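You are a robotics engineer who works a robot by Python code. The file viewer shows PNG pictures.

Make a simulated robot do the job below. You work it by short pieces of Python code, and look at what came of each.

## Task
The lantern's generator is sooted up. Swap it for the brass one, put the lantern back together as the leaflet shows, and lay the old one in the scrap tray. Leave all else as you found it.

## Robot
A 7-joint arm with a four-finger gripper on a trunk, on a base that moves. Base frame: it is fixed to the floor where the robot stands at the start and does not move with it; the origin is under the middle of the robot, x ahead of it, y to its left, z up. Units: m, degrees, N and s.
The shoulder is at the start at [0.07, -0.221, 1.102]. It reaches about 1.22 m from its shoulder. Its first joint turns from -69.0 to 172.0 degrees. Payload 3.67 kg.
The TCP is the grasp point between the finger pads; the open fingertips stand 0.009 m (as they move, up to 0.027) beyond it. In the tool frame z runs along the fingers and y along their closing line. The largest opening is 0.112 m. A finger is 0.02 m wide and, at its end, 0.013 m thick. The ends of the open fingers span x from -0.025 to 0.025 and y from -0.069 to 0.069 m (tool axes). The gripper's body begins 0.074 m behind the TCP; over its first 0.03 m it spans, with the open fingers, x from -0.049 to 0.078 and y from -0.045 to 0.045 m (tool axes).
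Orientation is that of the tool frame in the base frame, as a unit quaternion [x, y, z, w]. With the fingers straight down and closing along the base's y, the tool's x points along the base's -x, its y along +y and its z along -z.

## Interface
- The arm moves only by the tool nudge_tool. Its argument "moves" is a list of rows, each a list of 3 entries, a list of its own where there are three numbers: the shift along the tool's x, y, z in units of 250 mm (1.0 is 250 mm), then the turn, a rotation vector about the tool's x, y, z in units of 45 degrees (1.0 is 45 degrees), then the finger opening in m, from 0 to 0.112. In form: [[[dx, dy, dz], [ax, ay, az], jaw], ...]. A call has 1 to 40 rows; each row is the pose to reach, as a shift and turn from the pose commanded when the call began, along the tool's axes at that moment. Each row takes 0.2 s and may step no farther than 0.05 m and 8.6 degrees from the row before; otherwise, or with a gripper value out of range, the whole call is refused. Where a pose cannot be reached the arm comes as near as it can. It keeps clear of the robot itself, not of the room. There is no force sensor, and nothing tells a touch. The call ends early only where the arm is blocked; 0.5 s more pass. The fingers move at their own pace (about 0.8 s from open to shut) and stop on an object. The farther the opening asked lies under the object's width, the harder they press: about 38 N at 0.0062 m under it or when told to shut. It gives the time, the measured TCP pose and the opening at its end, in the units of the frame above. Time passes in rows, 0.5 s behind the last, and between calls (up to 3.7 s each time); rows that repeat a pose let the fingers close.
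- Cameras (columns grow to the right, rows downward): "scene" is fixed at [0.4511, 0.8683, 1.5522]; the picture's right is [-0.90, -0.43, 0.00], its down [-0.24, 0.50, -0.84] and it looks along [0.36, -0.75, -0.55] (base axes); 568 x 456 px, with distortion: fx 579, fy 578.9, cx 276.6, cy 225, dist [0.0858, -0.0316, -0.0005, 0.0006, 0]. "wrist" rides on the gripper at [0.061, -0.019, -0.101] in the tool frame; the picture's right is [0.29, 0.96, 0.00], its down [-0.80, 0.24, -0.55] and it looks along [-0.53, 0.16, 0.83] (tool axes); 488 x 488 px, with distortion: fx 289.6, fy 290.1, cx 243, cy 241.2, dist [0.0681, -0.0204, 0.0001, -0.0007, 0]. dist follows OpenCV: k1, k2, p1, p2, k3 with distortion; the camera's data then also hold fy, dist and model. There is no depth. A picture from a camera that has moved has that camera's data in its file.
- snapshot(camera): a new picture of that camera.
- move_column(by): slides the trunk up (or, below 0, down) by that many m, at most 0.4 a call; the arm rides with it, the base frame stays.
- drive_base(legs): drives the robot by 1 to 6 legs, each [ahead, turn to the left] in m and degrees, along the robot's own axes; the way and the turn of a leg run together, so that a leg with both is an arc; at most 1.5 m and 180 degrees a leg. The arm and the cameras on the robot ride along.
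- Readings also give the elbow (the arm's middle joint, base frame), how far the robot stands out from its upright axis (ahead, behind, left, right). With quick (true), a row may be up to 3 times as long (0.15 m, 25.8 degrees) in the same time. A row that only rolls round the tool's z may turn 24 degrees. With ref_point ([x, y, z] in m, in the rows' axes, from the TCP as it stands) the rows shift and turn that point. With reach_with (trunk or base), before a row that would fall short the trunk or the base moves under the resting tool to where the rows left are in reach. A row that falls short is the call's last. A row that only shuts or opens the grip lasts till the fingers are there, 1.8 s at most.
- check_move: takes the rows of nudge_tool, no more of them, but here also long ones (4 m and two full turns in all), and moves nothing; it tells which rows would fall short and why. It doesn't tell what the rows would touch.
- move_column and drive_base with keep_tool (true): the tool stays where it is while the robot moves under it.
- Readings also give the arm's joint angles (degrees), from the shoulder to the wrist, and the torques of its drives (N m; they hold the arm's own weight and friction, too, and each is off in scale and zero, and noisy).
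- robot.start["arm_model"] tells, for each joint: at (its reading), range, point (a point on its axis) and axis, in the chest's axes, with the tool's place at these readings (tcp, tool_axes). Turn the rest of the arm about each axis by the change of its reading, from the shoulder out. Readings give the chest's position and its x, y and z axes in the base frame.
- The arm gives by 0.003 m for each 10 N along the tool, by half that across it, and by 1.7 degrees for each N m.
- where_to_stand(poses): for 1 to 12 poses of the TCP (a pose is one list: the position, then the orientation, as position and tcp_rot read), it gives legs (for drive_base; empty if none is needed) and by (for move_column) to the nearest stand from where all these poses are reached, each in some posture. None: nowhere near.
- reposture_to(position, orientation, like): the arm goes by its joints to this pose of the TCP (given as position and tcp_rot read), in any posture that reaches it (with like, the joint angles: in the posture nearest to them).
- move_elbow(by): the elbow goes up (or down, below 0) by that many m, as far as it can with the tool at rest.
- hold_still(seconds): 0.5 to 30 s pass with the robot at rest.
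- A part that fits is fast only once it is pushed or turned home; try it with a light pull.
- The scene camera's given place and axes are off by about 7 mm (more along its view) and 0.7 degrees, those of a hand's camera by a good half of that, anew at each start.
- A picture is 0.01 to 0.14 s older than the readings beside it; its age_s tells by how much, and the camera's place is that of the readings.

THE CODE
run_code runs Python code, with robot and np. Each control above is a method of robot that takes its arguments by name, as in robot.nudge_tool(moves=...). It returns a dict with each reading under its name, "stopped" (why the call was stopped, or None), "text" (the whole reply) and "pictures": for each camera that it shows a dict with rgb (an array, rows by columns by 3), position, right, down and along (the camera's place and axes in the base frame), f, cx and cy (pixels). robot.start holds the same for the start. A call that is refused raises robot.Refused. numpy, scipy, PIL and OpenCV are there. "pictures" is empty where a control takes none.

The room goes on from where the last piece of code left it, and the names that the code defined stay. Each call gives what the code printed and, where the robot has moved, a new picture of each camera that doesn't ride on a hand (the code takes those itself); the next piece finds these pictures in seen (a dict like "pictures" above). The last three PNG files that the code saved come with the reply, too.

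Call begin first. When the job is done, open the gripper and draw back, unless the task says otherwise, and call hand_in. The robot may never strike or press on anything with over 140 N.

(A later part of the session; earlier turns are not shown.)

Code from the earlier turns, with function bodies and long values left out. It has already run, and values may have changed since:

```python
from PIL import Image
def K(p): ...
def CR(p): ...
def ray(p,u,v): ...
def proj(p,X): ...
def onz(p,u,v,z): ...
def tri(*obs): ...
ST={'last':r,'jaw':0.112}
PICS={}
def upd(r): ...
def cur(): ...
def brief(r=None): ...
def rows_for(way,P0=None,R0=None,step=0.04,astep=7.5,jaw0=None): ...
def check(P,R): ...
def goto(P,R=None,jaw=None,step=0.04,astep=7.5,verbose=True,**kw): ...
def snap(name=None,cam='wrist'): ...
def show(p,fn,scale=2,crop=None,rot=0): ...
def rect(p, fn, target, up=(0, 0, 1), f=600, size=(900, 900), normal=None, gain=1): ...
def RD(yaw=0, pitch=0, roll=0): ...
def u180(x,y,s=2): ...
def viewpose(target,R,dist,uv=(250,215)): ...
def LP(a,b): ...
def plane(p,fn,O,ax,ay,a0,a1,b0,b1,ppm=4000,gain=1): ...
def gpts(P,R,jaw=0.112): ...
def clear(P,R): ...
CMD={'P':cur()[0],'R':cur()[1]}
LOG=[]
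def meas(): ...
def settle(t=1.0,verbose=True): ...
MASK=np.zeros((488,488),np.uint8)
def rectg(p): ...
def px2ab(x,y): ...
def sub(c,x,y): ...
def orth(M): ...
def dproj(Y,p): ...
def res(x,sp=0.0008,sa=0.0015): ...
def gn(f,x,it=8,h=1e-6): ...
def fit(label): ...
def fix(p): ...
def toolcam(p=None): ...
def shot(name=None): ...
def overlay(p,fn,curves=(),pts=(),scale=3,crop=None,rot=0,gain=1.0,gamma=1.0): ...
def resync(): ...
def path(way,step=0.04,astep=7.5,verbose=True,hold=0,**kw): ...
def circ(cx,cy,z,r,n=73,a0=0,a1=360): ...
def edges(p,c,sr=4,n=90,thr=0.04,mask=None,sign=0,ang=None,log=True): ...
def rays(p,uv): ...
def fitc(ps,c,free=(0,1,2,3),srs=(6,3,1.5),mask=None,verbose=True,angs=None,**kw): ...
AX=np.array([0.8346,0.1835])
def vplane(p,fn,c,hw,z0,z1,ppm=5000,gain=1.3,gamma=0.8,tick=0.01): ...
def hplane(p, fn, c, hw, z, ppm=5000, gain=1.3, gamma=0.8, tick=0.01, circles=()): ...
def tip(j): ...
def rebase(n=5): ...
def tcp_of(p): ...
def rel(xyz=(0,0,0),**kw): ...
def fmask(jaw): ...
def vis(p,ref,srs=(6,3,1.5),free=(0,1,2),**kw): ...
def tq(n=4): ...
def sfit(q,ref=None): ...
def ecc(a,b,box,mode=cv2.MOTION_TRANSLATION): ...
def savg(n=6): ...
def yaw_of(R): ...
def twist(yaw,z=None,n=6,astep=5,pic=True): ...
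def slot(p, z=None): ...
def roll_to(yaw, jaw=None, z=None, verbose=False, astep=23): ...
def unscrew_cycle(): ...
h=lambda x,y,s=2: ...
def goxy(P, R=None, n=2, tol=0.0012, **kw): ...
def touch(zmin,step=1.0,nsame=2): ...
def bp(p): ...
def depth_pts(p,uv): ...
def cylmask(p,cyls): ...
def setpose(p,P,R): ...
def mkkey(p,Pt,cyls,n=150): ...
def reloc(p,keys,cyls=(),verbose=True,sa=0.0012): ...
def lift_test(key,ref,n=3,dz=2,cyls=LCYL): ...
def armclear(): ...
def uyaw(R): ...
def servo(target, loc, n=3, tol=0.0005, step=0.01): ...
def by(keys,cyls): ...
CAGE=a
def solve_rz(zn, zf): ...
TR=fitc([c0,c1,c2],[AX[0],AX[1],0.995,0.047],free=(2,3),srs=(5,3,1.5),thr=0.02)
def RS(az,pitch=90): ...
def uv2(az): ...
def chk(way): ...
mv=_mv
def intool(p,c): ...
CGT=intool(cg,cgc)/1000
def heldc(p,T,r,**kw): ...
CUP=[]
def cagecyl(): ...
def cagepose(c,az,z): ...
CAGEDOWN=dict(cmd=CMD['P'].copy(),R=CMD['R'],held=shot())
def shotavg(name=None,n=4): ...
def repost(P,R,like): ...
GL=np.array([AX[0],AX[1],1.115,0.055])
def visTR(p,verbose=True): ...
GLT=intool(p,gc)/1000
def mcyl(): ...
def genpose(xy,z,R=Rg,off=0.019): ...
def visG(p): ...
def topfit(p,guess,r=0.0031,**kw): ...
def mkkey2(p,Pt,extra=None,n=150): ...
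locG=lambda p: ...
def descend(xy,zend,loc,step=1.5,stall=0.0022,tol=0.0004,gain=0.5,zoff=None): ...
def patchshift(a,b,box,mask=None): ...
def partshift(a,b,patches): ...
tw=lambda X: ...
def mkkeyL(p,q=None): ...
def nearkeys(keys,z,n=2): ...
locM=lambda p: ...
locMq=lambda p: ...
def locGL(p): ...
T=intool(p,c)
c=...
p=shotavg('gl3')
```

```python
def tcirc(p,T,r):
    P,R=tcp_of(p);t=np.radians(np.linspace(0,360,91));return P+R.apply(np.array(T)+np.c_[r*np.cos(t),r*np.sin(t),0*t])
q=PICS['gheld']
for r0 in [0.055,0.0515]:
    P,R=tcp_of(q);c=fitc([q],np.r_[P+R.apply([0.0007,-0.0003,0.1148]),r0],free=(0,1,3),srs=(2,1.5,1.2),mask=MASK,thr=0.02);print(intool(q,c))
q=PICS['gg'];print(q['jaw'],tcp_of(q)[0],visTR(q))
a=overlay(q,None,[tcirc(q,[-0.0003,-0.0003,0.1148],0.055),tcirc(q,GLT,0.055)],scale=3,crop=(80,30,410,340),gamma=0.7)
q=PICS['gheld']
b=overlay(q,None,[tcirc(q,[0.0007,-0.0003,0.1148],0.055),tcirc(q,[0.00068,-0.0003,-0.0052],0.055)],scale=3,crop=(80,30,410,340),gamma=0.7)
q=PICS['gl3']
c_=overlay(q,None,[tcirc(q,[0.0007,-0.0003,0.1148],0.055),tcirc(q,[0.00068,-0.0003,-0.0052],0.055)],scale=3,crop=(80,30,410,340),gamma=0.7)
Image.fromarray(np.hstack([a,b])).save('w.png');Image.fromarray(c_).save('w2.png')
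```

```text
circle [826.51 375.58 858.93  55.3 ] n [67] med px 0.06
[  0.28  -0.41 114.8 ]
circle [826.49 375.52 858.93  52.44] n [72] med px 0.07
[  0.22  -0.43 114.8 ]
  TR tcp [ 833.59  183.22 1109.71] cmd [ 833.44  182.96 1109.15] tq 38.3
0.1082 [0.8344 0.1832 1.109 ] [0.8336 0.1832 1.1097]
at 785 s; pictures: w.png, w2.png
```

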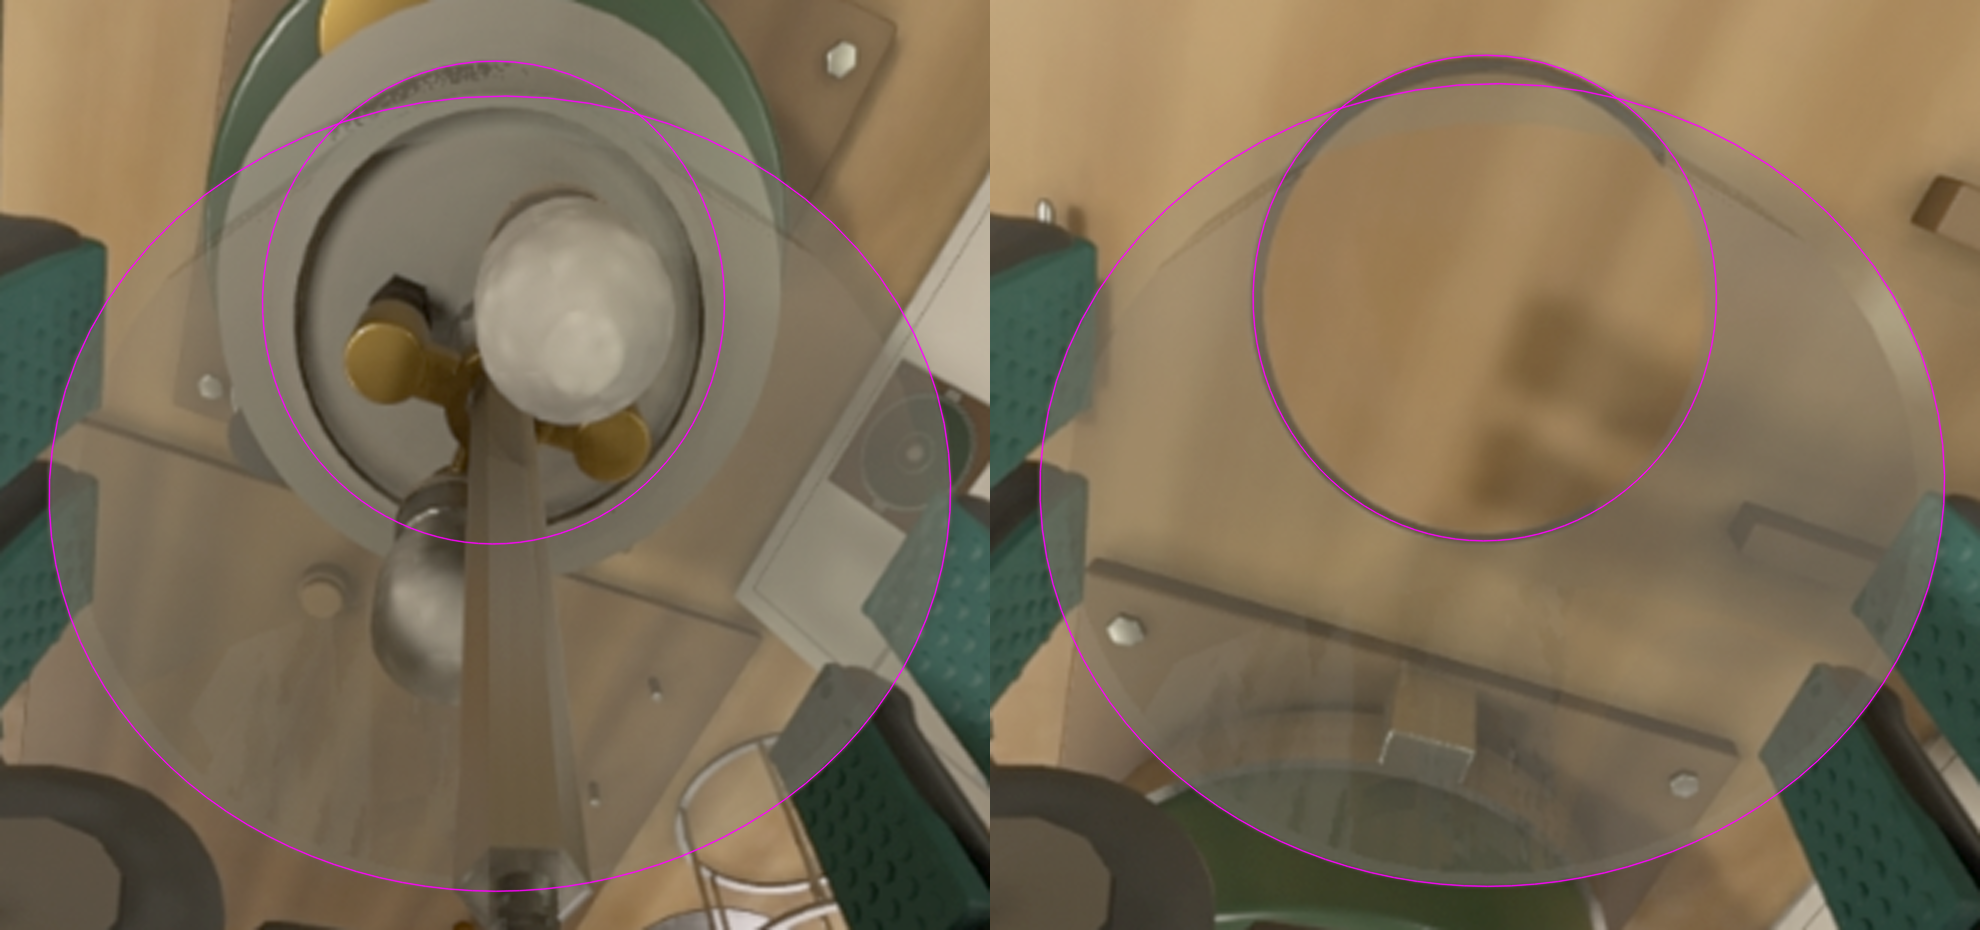

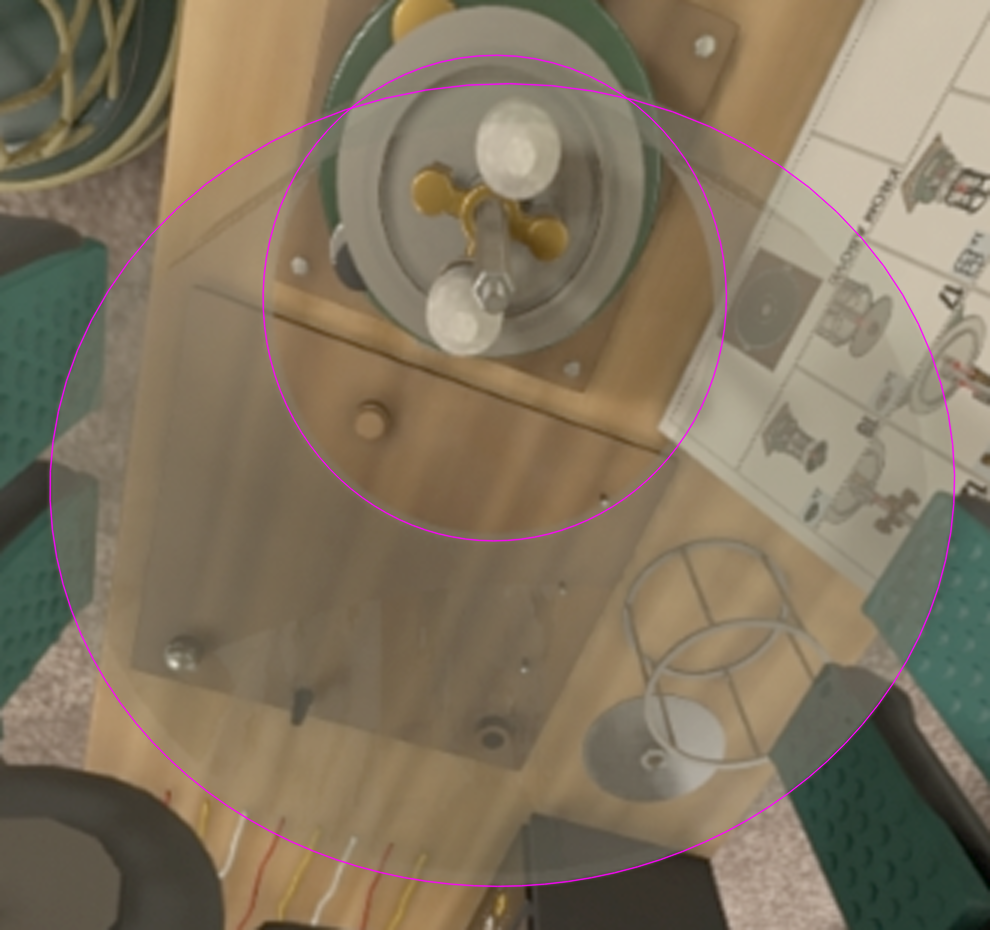

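```python
GXY=np.array([0.8348,0.1833])
def locTR(p): return visTR(p)
p,Pt=servo([GXY[0],GXY[1],1.3165],locTR,n=3)
for z in [1.29,1.265,1.24]:
    mv(CMD['P']+np.r_[np.clip((GXY-Pt[:2])*0.7,-0.001,0.001),z-Pt[2]],step=0.01,verbose=False);settle(0.5,False);p=shot();Pt=visTR(p)
overlay(p,'w.png',[tcirc(p,[0.00025,-0.0004,0.1148],0.0524),circ(*TR)],scale=3,crop=(80,0,410,340),gamma=0.7)
```

```text
TR tcp [ 835.22  183.17 1316.45] cmd [ 834.6  184.1 1320. ] tq 36.09
  TR tcp [ 834.38  184.08 1290.78] cmd [ 834.3   184.19 1293.55] tq 38.08
  TR tcp [ 835.    182.28 1265.58] cmd [ 834.6   183.65 1267.78] tq 38.22
  TR tcp [ 835.61  183.8  1239.3 ] cmd [ 834.46  184.36 1242.19] tq 38.01
at 790 s; pictures: scene, w.png
```

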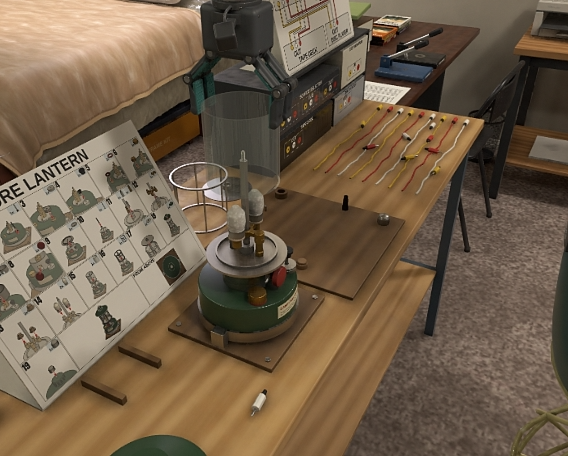

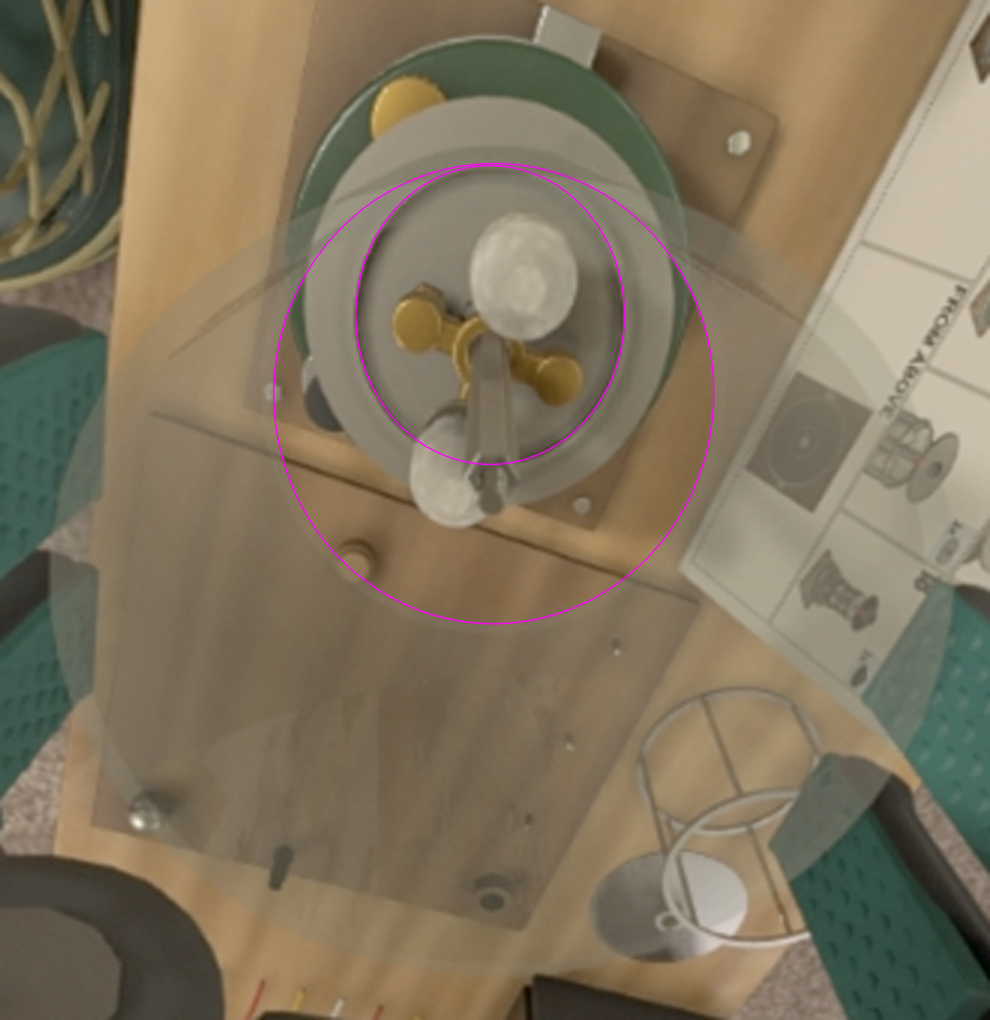

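```python
for z in [1.22,1.20,1.18,1.16,1.14,1.128,1.122]:
    mv(CMD['P']+np.r_[np.clip((GXY-Pt[:2])*0.6,-0.001,0.001),z-Pt[2]],step=0.007,verbose=False);settle(0.5,False);p=shot();Pt=visTR(p)
    if np.abs(GXY-Pt[:2]).max()>0.004: break
p=shotavg('gl4');Pt=visTR(p);c=heldc(p,[0.00068,-0.0003,-0.0052],0.055,thr=0.006,mask=MASK)
overlay(p,'w.png',[tcirc(p,[0.00025,-0.0004,0.1148],0.0524),circ(*TR),tcirc(p,[0.00068,-0.0003,-0.0052],0.055)],scale=3,crop=(80,0,410,340),gamma=0.7)
print((tcp_of(p)[1]*RD(-90).inv()).as_rotvec(degrees=True))
```

```text
TR tcp [ 834.73  183.17 1222.12] cmd [ 833.98  184.06 1222.89] tq 37.46
  TR tcp [ 834.26  183.68 1200.27] cmd [ 834.02  184.14 1200.77] tq 40.03
  TR tcp [ 835.14  183.83 1179.69] cmd [ 834.35  183.91 1180.5 ] tq 39.62
  TR tcp [ 834.83  182.97 1160.27] cmd [ 834.14  183.59 1160.81] tq 39.57
  TR tcp [ 833.94  182.7  1140.39] cmd [ 834.12  183.79 1140.54] tq 41.36
  TR tcp [ 834.45  183.48 1127.91] cmd [ 834.64  184.15 1128.15] tq 40.96
  TR tcp [ 834.75  183.74 1121.38] cmd [ 834.85  184.04 1122.23] tq 39.92
  TR tcp [ 834.75  183.74 1121.39] cmd [ 834.85  184.04 1122.23] tq 39.92
   part in tool [ 0.66 -0.34 -5.18] at [ 834.7  184.  1125.7] open 0.1083
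[-0.0144  0.0212  0.1202]
at 800 s; pictures: scene, w.png
```

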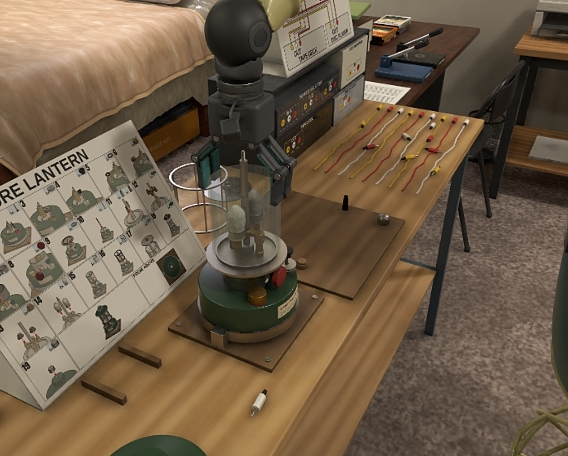

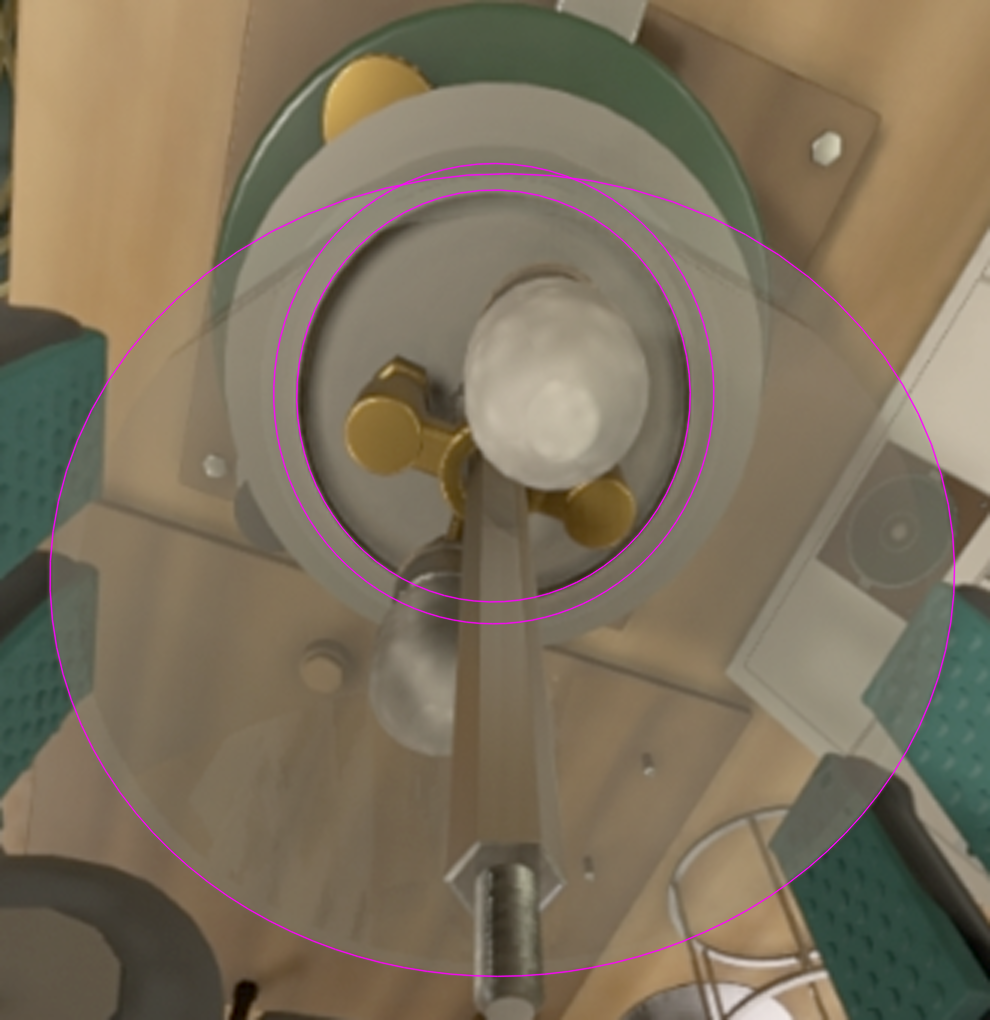

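```python
GT2=np.array([0.00068,-0.0003,-0.0052])
def locG2(p):
    Pt=visTR(p);c=heldc(p,GT2,0.055,thr=0.006,mask=MASK)
    T=intool(p,c)
    if abs(T[2]+5.2)>1.2: raise RuntimeError('glass slipped')
    return Pt
ok,p,Pt=descend(GXY,1.1108,locG2,step=1.3,stall=0.0016)
print(ok,Pt)
overlay(p,'w.png',[circ(*TR)],scale=3,crop=(80,0,410,340),gamma=0.7)
```

```text
TR tcp [ 834.75  183.74 1121.39] cmd [ 834.85  184.04 1122.23] tq 39.92
   part in tool [ 0.66 -0.34 -5.19] at [ 834.8  184.  1125.7] open 0.1083
  TR tcp [ 835.    183.13 1119.96] cmd [ 834.85  183.82 1120.93] tq 41.05
   part in tool [ 0.65 -0.31 -5.1 ] at [ 835.1  183.2 1125.1] open 0.1083
  TR tcp [ 835.19  182.65 1119.02] cmd [ 834.85  183.82 1119.63] tq 42.12
   part in tool [ 0.66 -0.3  -5.06] at [ 835.8  182.9 1123.6] open 0.1083
  TR tcp [ 835.28  183.18 1117.91] cmd [ 834.85  184.15 1118.33] tq 41.85
   part in tool [ 0.67 -0.31 -5.1 ] at [ 835.8  183.1 1122. ] open 0.1083
  TR tcp [ 834.85  182.59 1116.33] cmd [ 834.61  184.15 1117.03] tq 40.36
   part in tool [ 0.66 -0.3  -5.09] at [ 835.1  184.5 1120.8] open 0.1083
  TR tcp [ 834.54  183.83 1115.47] cmd [ 834.61  184.5  1115.73] tq 41.35
   part in tool [ 0.66 -0.31 -5.16] at [ 835.7  184.4 1120.3] open 0.1083
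  TR tcp [ 834.77  183.65 1114.47] cmd [ 834.61  184.24 1114.43] tq 39.96
   part in tool [ 0.66 -0.32 -5.09] at [ 834.5  184.4 1118.5] open 0.1083
  TR tcp [ 834.85  182.98 1112.66] cmd [ 834.61  184.24 1113.13] tq 39.9
   part in tool [ 0.66 -0.3  -5.09] at [ 835.1  183.4 1116.9] open 0.1083
  TR tcp [ 834.79  183.67 1111.78] cmd [ 834.61  184.24 1111.83] tq 42.05
   part in tool [ 0.65 -0.32 -5.1 ] at [ 834.3  184.  1116.7] open 0.1083
  TR tcp [ 834.45  183.28 1110.69] cmd [ 834.61  184.24 1110.53] tq 40.92
   part in tool [ 0.67 -0.31 -5.12] at [ 834.2  183.8 1115.5] open 0.1083
True [0.8344 0.1833 1.1107]
at 804 s; pictures: scene, w.png
```

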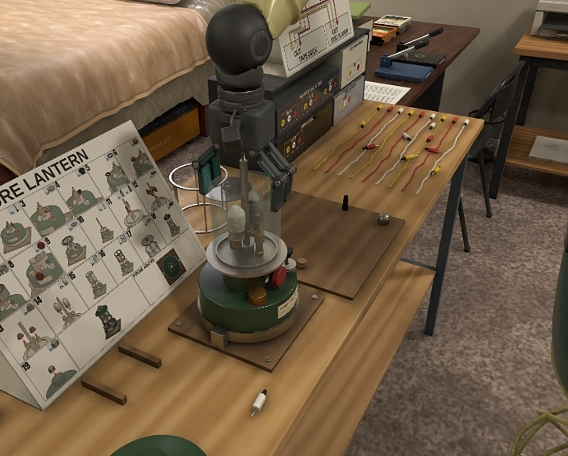

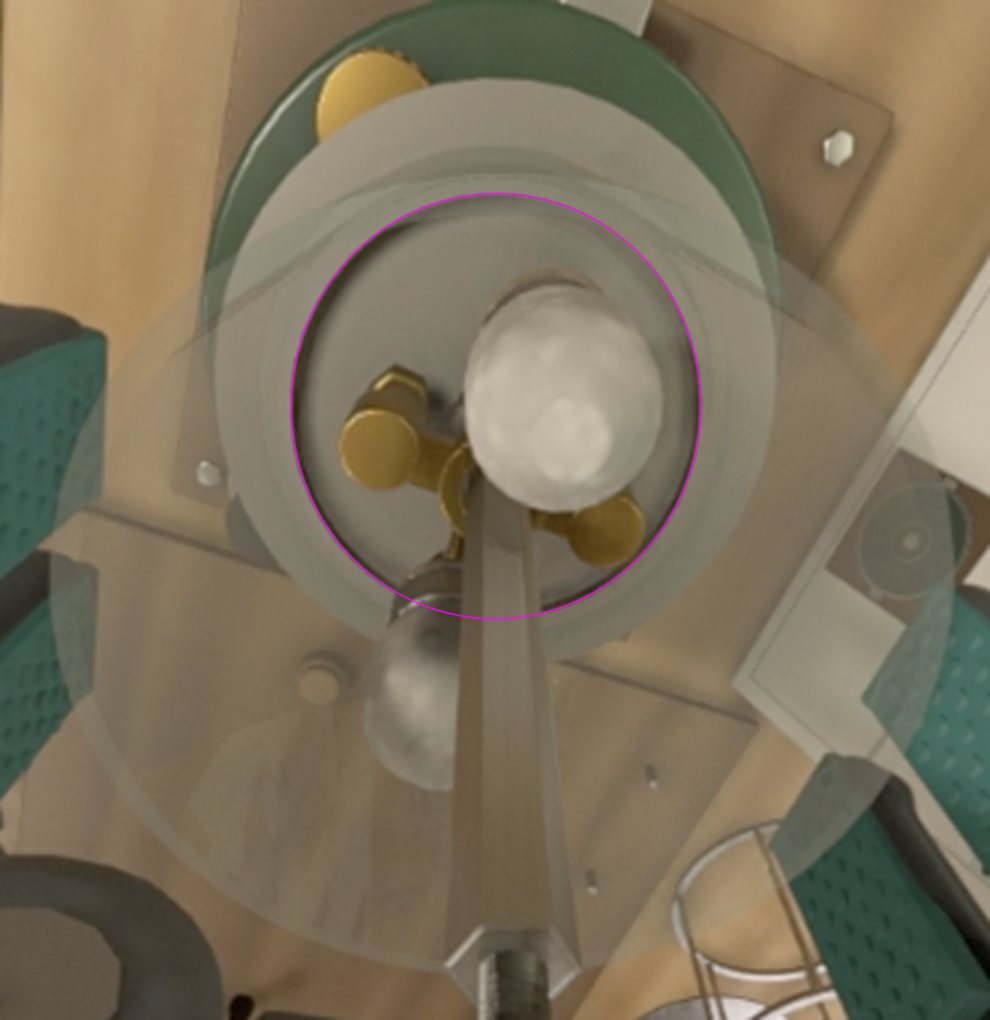

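```python
for i in range(2):
    rel((0,0,-0.6),verbose=False);settle(0.5,False);p=shot();Pt=locG2(p)
    if Pt[2]<1.1099: break
mv(jaw=0.112,hold=3);settle(0.5,False)
p=shotavg('glrel');Pt=visTR(p);c=heldc(p,GT2,0.055,thr=0.006,mask=MASK);print('glass top true',((c[:3]+Pt-tcp_of(p)[0])*1000).round(2))
overlay(p,'w.png',[],scale=3,crop=(60,0,440,340),gamma=0.7)
```

```text
TR tcp [ 835.44  183.25 1110.  ] cmd [ 834.61  184.24 1109.93] tq 40.82
   part in tool [ 0.64 -0.33 -5.12] at [ 835.6  183.6 1115.8] open 0.1083
  TR tcp [ 835.45  183.25 1110.  ] cmd [ 834.61  184.24 1109.33] tq 40.51
   part in tool [ 0.65 -0.32 -5.13] at [ 835.7  183.6 1115.8] open 0.1083
cmd [0.8346 0.1842 1.1093] err mm [ 1.  -1.  -0.9] deg [ 0.   -0.    0.24] open 0.112 J6,7 [57.4, -19.5] tq [39.88, 0.84, 13.16, -8.72, 0.38, 0.35, -0.39]
  TR tcp [ 835.24  183.56 1108.81] cmd [ 834.61  184.24 1109.33] tq 40.15
   part in tool [ 0.26 -0.18 -6.31] at [ 835.3  184.2 1115. ] open 0.112
glass top true [ 835.06  183.8  1115.12]
at 808 s; pictures: scene, w.png
```

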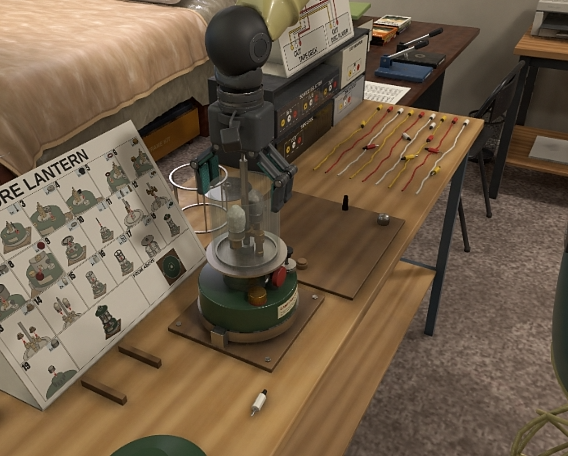

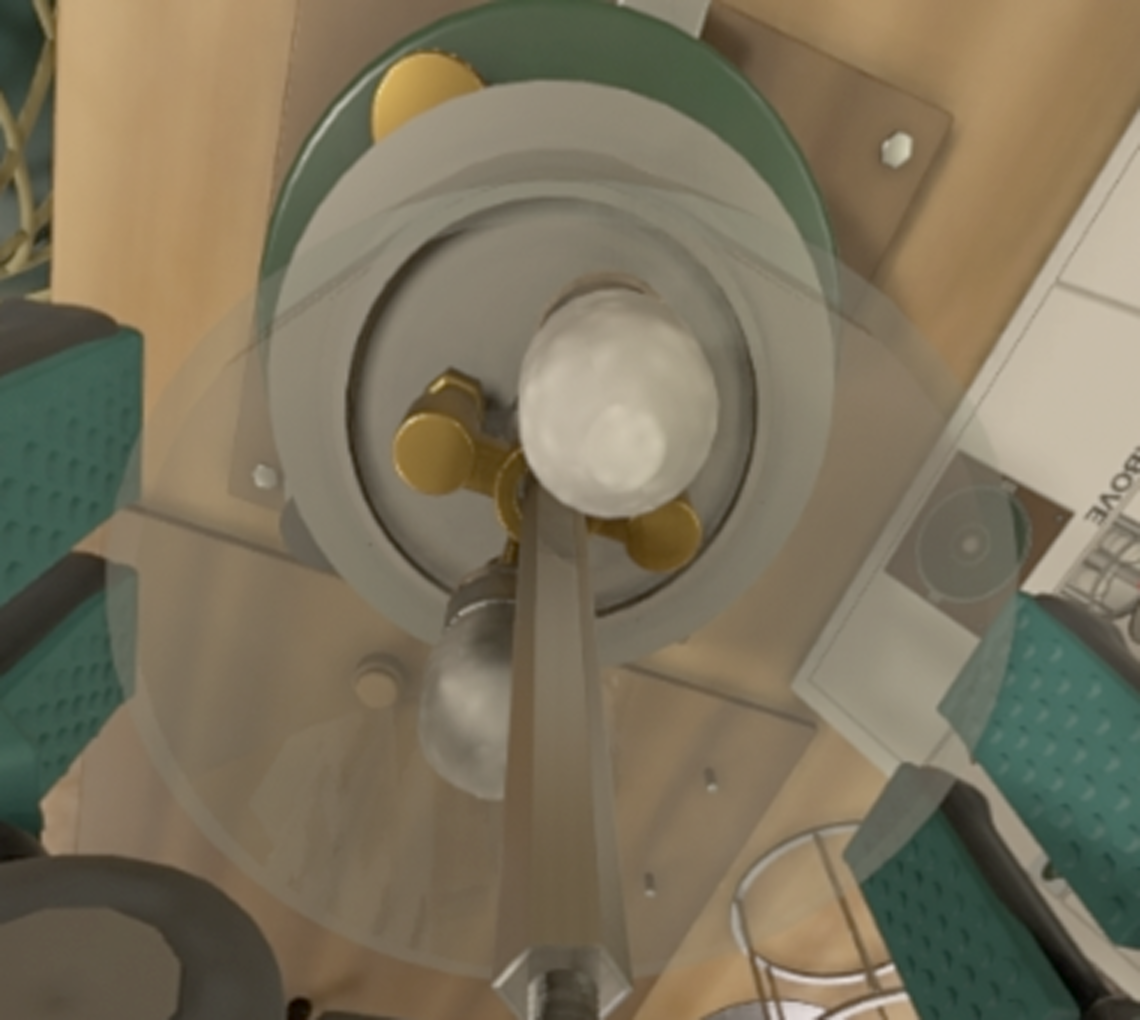

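```python
rel((0,0,20),step=0.003,verbose=False)
mv([CMD['P'][0],CMD['P'][1],1.20],step=0.015);settle(0.5,False)
p=shotavg('glup');Pt=visTR(p);c=fitc([p],GL,free=(0,1,2),srs=(3,1.5,1.2),mask=MASK,thr=0.006);print('glass top true',((c[:3]+Pt-tcp_of(p)[0])*1000).round(2))
overlay(p,'w.png',[],scale=3,crop=(60,0,440,340),gamma=0.7)
print({k:(v if k in('cmd',) else type(v)) for k,v in CAGEDOWN.items()})
for q in CUP: print((q['cmd'][0]*1000).round(1),(q['meas'][0]*1000).round(1),q['jaw'],q.get('joints'))
print(ST['last']['joint angles'])
```

```text
cmd [0.8346 0.1842 1.2   ] err mm [ 2.5 -1.3 -0.7] deg [ 0.   -0.    0.24] open 0.112 J6,7 [65.1, -23.3] tq [37.41, -0.83, 14.17, -10.2, 0.25, 0.47, -0.26]
  TR tcp [ 836.62  184.35 1199.25] cmd [ 834.61  184.24 1200.  ] tq 38.17
circle [ 834.86  183.72 1115.08   55.  ] n [83] med px 0.09
glass top true [ 835.    184.08 1114.61]
{'cmd': array([ 1.043 , -0.0627,  0.9329]), 'R': <class 'scipy.spatial.transform._rotation.Rotation'>, 'held': <class 'dict'>, 'open': <class 'dict'>, 'meas': <class 'numpy.ndarray'>, 'back': <class 'dict'>}
[ 833.   148.6 1092.8] [ 832.5  148.7 1091.3] 0.1065 None
[ 832.5  148.6 1107.8] [ 832.2  149.7 1107.5] 0.1065 None
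[ 833.   148.6 1122.8] [ 832.2  148.6 1122.1] 0.1065 None
[ 832.7  148.1 1137.8] [ 830.9  148.4 1138.1] 0.1065 None
[ 832.7  148.1 1152.8] [ 831.5  149.5 1150.3] 0.1065 None
[ 832.4  147.6 1167.8] [ 832.5  148.3 1167.7] 0.1065 None
[ 831.8  147.6 1182.8] [ 831.5  148.6 1182.9] 0.1065 None
[ 832.7  147.9 1222.8] [ 830.8  149.8 1221.7] 0.1065 None
[ 832.7  147.9 1262.8] [ 830.4  148.9 1261.4] 0.1065 None
[135.8, 22.7, 52.9, 110.7, 127.2, 65.1, -23.3]
at 812 s; pictures: scene, w.png
```

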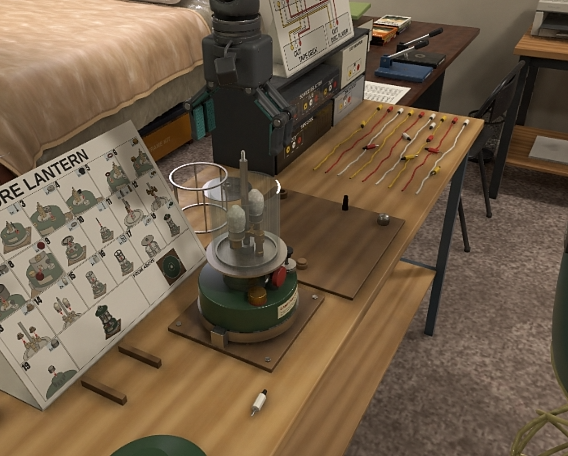

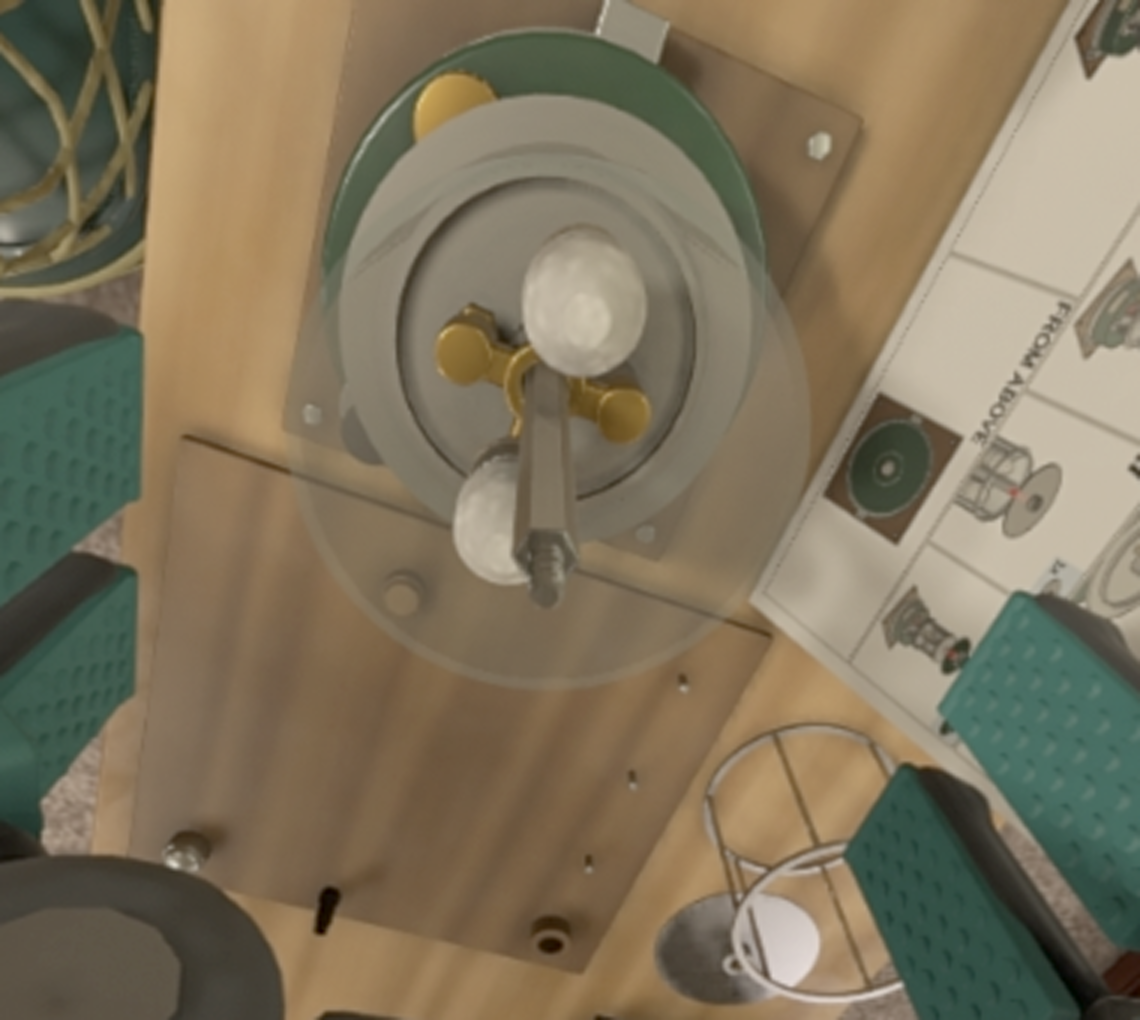

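```python
last=None
for i,(Pc,Rc,Pm,Rm,r) in enumerate(LOG):
    zt=Rc.apply([0,0,1])
    if abs(zt[2])<0.5 or (last is not None and last):
        key=(Pc*1000).round()
        az=np.degrees(np.arctan2(zt[1],zt[0]));pit=np.degrees(np.arccos(-zt[2]))
        if i==0 or np.linalg.norm(Pc-LOG[i-1][0])>0.012 or abs(r['opening']-LOG[i-1][4]['opening'])>0.002:
            print(i,key,'az %.0f pit %.0f'%(az,pit),'open',r['opening'],r['joint angles'],'elb',r['elbow'],[r[k] for k in r if 'chest' in k][:1])
    last=abs(zt[2])<0.5
print(ST['last']['text'])
```

```text
217 [ 826.   24. 1170.] az 87 pit 82 open 0.1122 [74.1, 72.6, 100.4, 120.0, 163.2, 38.7, -83.1] elb [0.4687, -0.529, 1.2182] [[0.1957, 0.1697, 1.2654]]
218 [ 828.   54. 1085.] az 87 pit 82 open 0.1122 [56.3, 67.3, 111.1, 118.2, 155.5, 36.7, -85.0] elb [0.4851, -0.5086, 1.1506] [[0.1975, 0.1697, 1.2672]]
219 [ 830.  109. 1070.] az 86 pit 86 open 0.1122 [49.1, 60.8, 117.0, 118.5, 151.0, 32.0, -83.1] elb [0.5073, -0.4823, 1.0952] [[0.1961, 0.1693, 1.2658]]
220 [ 831.  123. 1070.] az 86 pit 86 open 0.1122 [49.9, 59.5, 115.9, 118.5, 149.8, 30.7, -82.1] elb [0.5177, -0.4725, 1.0925] [[0.1962, 0.1696, 1.2658]]
222 [ 832.  144. 1071.] az 86 pit 86 open 0.1122 [51.4, 57.6, 114.4, 118.5, 148.1, 28.9, -80.3] elb [0.5313, -0.4626, 1.0877] [[0.1962, 0.1696, 1.2658]]
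226 [ 833.  149. 1070.] az 86 pit 86 open 0.1065 [51.6, 57.2, 114.1, 118.5, 147.7, 28.5, -80.0] elb [0.5336, -0.4623, 1.0854] [[0.1961, 0.1696, 1.2658]]
229 [ 833.  149. 1093.] az 86 pit 86 open 0.1065 [53.9, 57.7, 113.9, 119.5, 147.4, 28.2, -77.4] elb [0.5399, -0.4651, 1.0978] [[0.1964, 0.1696, 1.2658]]
231 [ 833.  149. 1108.] az 86 pit 86 open 0.1065 [55.5, 58.1, 113.7, 120.1, 147.1, 27.9, -75.6] elb [0.5414, -0.4682, 1.1053] [[0.1961, 0.1697, 1.2658]]
233 [ 833.  149. 1123.] az 86 pit 86 open 0.1065 [57.1, 58.3, 113.6, 120.6, 146.9, 27.7, -73.7] elb [0.5441, -0.4676, 1.1158] [[0.1962, 0.1697, 1.2658]]
235 [ 833.  148. 1138.] az 86 pit 86 open 0.1065 [58.4, 58.7, 113.6, 121.0, 146.8, 27.7, -72.2] elb [0.5442, -0.4682, 1.1233] [[0.1961, 0.1695, 1.2658]]
236 [ 833.  148. 1153.] az 86 pit 86 open 0.1065 [60.1, 58.7, 113.4, 121.4, 146.5, 27.5, -70.4] elb [0.5463, -0.4694, 1.1303] [[0.1963, 0.1696, 1.2658]]
238 [ 832.  148. 1168.] az 86 pit 86 open 0.1065 [62.8, 59.2, 112.2, 121.8, 147.5, 27.2, -69.4] elb [0.5527, -0.4706, 1.1429] [[0.1978, 0.1691, 1.2658]]
240 [ 832.  148. 1183.] az 86 pit 86 open 0.1065 [64.4, 59.4, 112.1, 122.2, 147.2, 27.1, -67.6] elb [0.5556, -0.4706, 1.1511] [[0.1978, 0.169, 1.2658]]
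242 [ 833.  148. 1223.] az 86 pit 86 open 0.1065 [68.7, 59.6, 111.9, 122.6, 146.7, 27.2, -63.0] elb [0.5624, -0.4762, 1.1753] [[0.1976, 0.1691, 1.2658]]
243 [ 833.  148. 1263.] az 86 pit 86 open 0.1065 [72.9, 59.7, 111.8, 122.7, 146.4, 27.6, -58.5] elb [0.5653, -0.4725, 1.1919] [[0.1977, 0.169, 1.2658]]
244 [ 833.  148. 1278.] az 86 pit 86 open 0.1065 [74.4, 59.7, 111.9, 122.6, 146.4, 27.9, -57.0] elb [0.5677, -0.4716, 1.197] [[0.1975, 0.1692, 1.2658]]
245 [1041.  -61. 1250.] az 10 pit 86 open 0.1065 [147.6, 15.6, 2.0, 121.9, 163.7, -58.0, -6.7] elb [0.5762, -0.1781, 1.6706] [[0.1981, 0.1698, 1.2676]]
246 [1041.  -61. 1020.] az 10 pit 86 open 0.1065 [121.7, 16.3, 4.1, 115.2, 160.5, -76.3, -9.2] elb [0.7225, -0.1829, 1.4996] [[0.1972, 0.1707, 1.2676]]
247 [1041.  -61.  943.] az 10 pit 86 open 0.1065 [113.0, 16.0, 5.2, 110.4, 159.6, -80.0, -9.4] elb [0.7526, -0.177, 1.4287] [[0.1973, 0.1705, 1.2673]]
261 [1043.  -63.  933.] az 10 pit 86 open 0.112 [111.6, 15.7, 5.0, 109.3, 159.5, -80.7, -9.0] elb [0.7569, -0.175, 1.4192] [[0.1972, 0.1706, 1.2676]]
262 [1018.  -67.  933.] az 10 pit 86 open 0.112 [111.9, 16.5, 4.5, 112.2, 158.7, -83.1, -9.8] elb [0.753, -0.1805, 1.4221] [[0.1972, 0.1705, 1.2676]]
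263 [979. -74. 953.] az 10 pit 86 open 0.112 [114.8, 17.5, 3.0, 118.7, 157.9, -86.4, -10.9] elb [0.7414, -0.1911, 1.4444] [[0.1963, 0.1703, 1.2659]]
264 [ 970.  -75. 1220.] az 10 pit 86 open 0.112 [148.6, 17.1, -0.9, 131.0, 161.6, -66.1, -8.2] elb [0.5637, -0.1927, 1.673] [[0.1972, 0.1699, 1.2676]]
265 [ 826.   24. 1200.] az 87 pit 82 open 0.112 [146.4, 25.6, -3.3, 120.4, 66.4, -71.0, 27.8] elb [0.5677, -0.2683, 1.6358] [[0.1972, 0.1697, 1.2672]]
266 [ 828.   64. 1090.] az 87 pit 84 open 0.112 [131.4, 26.6, 3.2, 118.4, 70.4, -68.3, 16.1] elb [0.6511, -0.2683, 1.5481] [[0.1972, 0.1699, 1.2675]]
269 [ 800.  -20. 1380.] az 87 pit 75 open 0.112 [168.3, 19.2, -12.0, 119.1, 59.8, -77.3, 48.5] elb [0.4111, -0.2214, 1.7364] [[0.1973, 0.1698, 1.2669]]
270 [ 835.  184. 1220.] az 0 pit 0 open 0.112 [120.0, 30.4, 74.4, 110.1, 114.5, 82.1, -14.1] elb [0.6843, -0.2712, 1.4892] [[0.1969, 0.1695, 1.2673]]
clock: 812.0
position: [0.837, 0.1829, 1.1993]
tcp_rot: [0.706, 0.709, 0.0, 0.0]
opening: 0.112
joint angles: [135.8, 22.7, 52.9, 110.7, 127.2, 65.1, -23.3]
joint torques: [38.17, 0.58, 14.97, -10.28, 0.32, 0.33, -0.4]
elbow: [0.6338, -0.213, 1.6054]
trunk travel left (down, up): [-0.715, 0.125]
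robot x, y, heading: [0.1974, 0.1679, 1.5]
stands out: [0.718, 0.28, 0.3, 0.485]
chest position: [0.1967, 0.1708, 1.2666]
chest axes: [[0.9997, 0.0254, -0.0002], [-0.0254, 0.9997, 0.0003], [0.0002, -0.0003, 1.0]]
at 812 s; pictures: none, as the robot has not moved
```

```python
mv([0.8346,0.184,1.30],step=0.04,verbose=False)
mv([0.80,0.0,1.38],RD(-90),step=0.04)
print(ST['last']['joint angles'])
repost([0.80,-0.02,1.38],RS(87,75),[168.3,19.2,-12.0,119.1,59.8,-77.3,48.5])
chk([([0.87,-0.05,1.28],RS(50,86)),([0.97,-0.075,1.22],RS(10,86))])
```

```text
cmd [ 0.8  -0.    1.38] err mm [-0.7 -0.6 -0.1] deg [-0.   -0.    0.24] open 0.112 J6,7 [86.6, -35.8] tq [29.22, -14.14, 13.07, -10.92, 0.4, 0.43, -0.32]
[150.4, 42.8, 53.7, 111.2, 131.5, 86.6, -35.8]
None [0.8001, -0.0198, 1.3803] [0.575, 0.546, 0.441, -0.42] [167.8, 17.9, -12.5, 118.7, 60.2, -78.5, 48.2] [0.4147, -0.2108, 1.7413]
every row is in reach
at 822 s; pictures: scene
```

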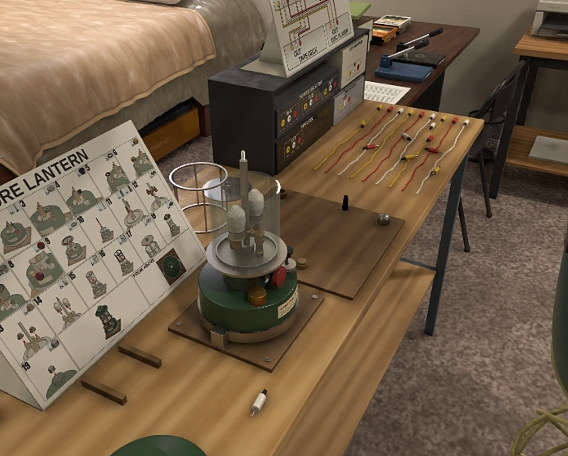

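```python
path([([0.87,-0.05,1.28],RS(50,86),0.112),([0.97,-0.075,1.22],RS(10,86),0.112)])
print(ST['last']['joint angles'],ST['last']['elbow'])
mv([0.975,-0.0745,1.02],step=0.04)
mv([0.979,-0.074,0.953],step=0.02);settle(0.5)
print(ST['last']['joint angles'],ST['last']['elbow'])
p=shotavg('cb1')
for k in ['held','open','back']:
    q=CAGEDOWN[k];print(k,q['cmd'][0],q['meas'][0],q['jaw'])
print(CAGE,CGT)
q=CAGEDOWN['back']
cq=fitc([q],[1.075,-0.055,0.969,0.0613],free=(0,1,2),srs=(6,3,1.5),mask=MASK)
cp=fitc([p],[1.075,-0.055,0.969,0.0613],free=(0,1,2),srs=(6,3,1.5),mask=MASK)
a=overlay(p,None,[circ(*cp)],scale=2,rot=180);b=overlay(q,None,[circ(*cq)],scale=2,rot=180);Image.fromarray(np.hstack([a,b])).save('w.png')
```

```text
cmd [ 0.97  -0.075  1.22 ] err mm [-1.1 -0.4 -2.2] deg [-0.07  0.22  0.31] open 0.112 J6,7 [-66.3, -6.9] tq [32.45, -7.72, 4.74, -7.42, 0.23, -1.23, -0.27]
[148.6, 16.0, -1.7, 130.8, 161.0, -66.3, -6.9] [0.5687, -0.1867, 1.6742]
cmd [ 0.975  -0.0745  1.02  ] err mm [ 1.4 -0.5  0.1] deg [-0.05 -0.1  -0.17] open 0.112 J6,7 [-83.1, -10.1] tq [40.69, -5.68, 3.71, -3.11, 0.1, -1.41, -0.28]
cmd [ 0.979 -0.074  0.953] err mm [-0.6 -1.2 -0.6] deg [-0.05 -0.1  -0.17] open 0.112 J6,7 [-86.7, -10.1] tq [43.31, -4.08, 1.69, -0.75, 0.03, -1.43, -0.3]
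   settled err [-0.6 -1.1 -0.2] [-0.05 -0.1  -0.17] open 0.112
[114.8, 16.7, 2.3, 118.3, 158.3, -86.6, -10.1] [0.7415, -0.1825, 1.4438]
held [ 1.043  -0.0627  0.9329] [ 1.0422 -0.0608  0.9331] 0.1065
open [ 1.043  -0.0627  0.9329] [ 1.0424 -0.0612  0.9329] 0.112
back [ 1.0183 -0.067   0.9329] [ 1.0175 -0.0651  0.9321] 0.112
[0.8346 0.1835 1.1046 0.0613] [ 0.0382 -0.0003  0.0321]
circle [1073.56  -55.03  968.78   61.3 ] n [88] med px 0.26
circle [1075.17  -56.57  968.69   61.3 ] n [89] med px 0.22
at 829 s; pictures: scene, w.png
```

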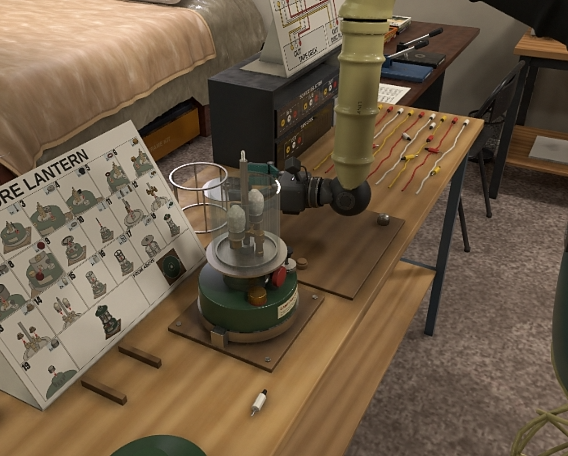

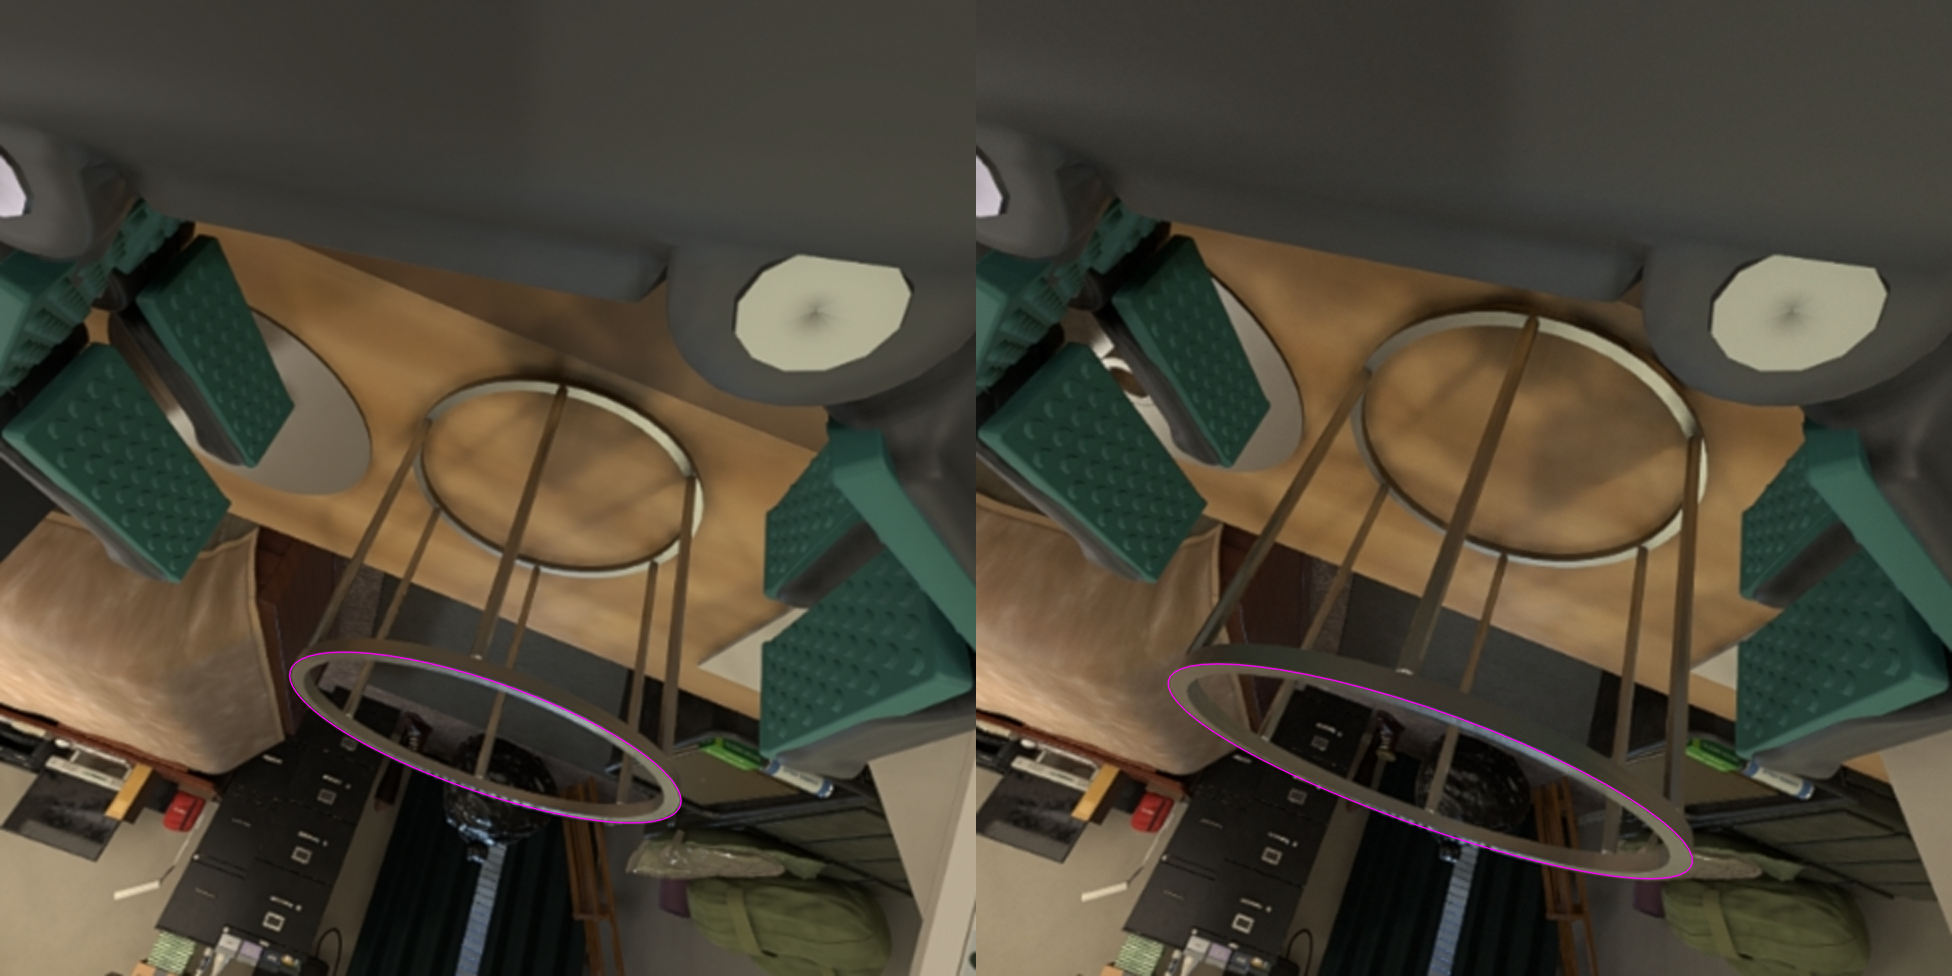

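```python
for k in ['held','open']:
    q=CAGEDOWN[k];c=heldc(q,CGT,0.0613)
CGO=intool(q,c)/1000;print(CGO)
Rc=RS(10,86);CC=np.array([1.0745,-0.0555,0.9687,0.0613])
def locCG(p):
    c=fitc([p],CC,free=(0,1,2),srs=(5,3,1.5),mask=fmask(p['jaw']),thr=0.02,verbose=False);Pt=tcp_of(p)[0]-(c[:3]-CC[:3])
    print('  rel',(Pt*1000).round(2),'cmd',(CMD['P']*1000).round(2),'in tool',intool(p,c));return Pt
TG=CC[:3]-Rc.apply(CGT);print('target',TG)
u=uv2(10);u3=np.r_[u[:2],0]
mv(TG-0.025*u3,Rc,step=0.012,verbose=False)
p,Pt=servo(TG-0.025*u3,locCG,n=3)
mv(CMD['P']+0.013*u3,step=0.005,verbose=False)
p,Pt=servo(TG-0.012*u3,locCG,n=3)
overlay(p,'w.png',[],scale=2,rot=180)
```

```text
part in tool [38.29 -0.4  32.16] at [1075.7  -55.5  968.1] open 0.1065
   part in tool [38.46 -0.84 31.77] at [1075.5  -55.6  968.1] open 0.112
[ 0.0385 -0.0008  0.0318]
target [ 1.0404 -0.0618  0.9328]
  rel [1015.41  -67.08  932.77] cmd [1015.74  -66.16  932.78] in tool [39.99 -1.37 57.58]
  rel [1016.04  -66.12  933.42] cmd [1016.01  -65.37  932.8 ] in tool [39.36 -0.45 56.79]
  rel [1015.33  -66.86  933.06] cmd [1015.76  -65.41  932.26] in tool [39.8  -1.09 57.59]
  rel [1022.8   -65.51  933.08] cmd [1028.56  -63.15  932.26] in tool [39.29 -1.01 49.97]
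  rel [1033.39  -62.48  932.94] cmd [1033.43  -61.78  932.01] in tool [38.55  0.06 39.14]
  rel [1029.72  -63.71  932.93] cmd [1029.31  -62.99  931.88] in tool [38.9  -0.5  42.88]
at 837 s; pictures: scene, w.png
```

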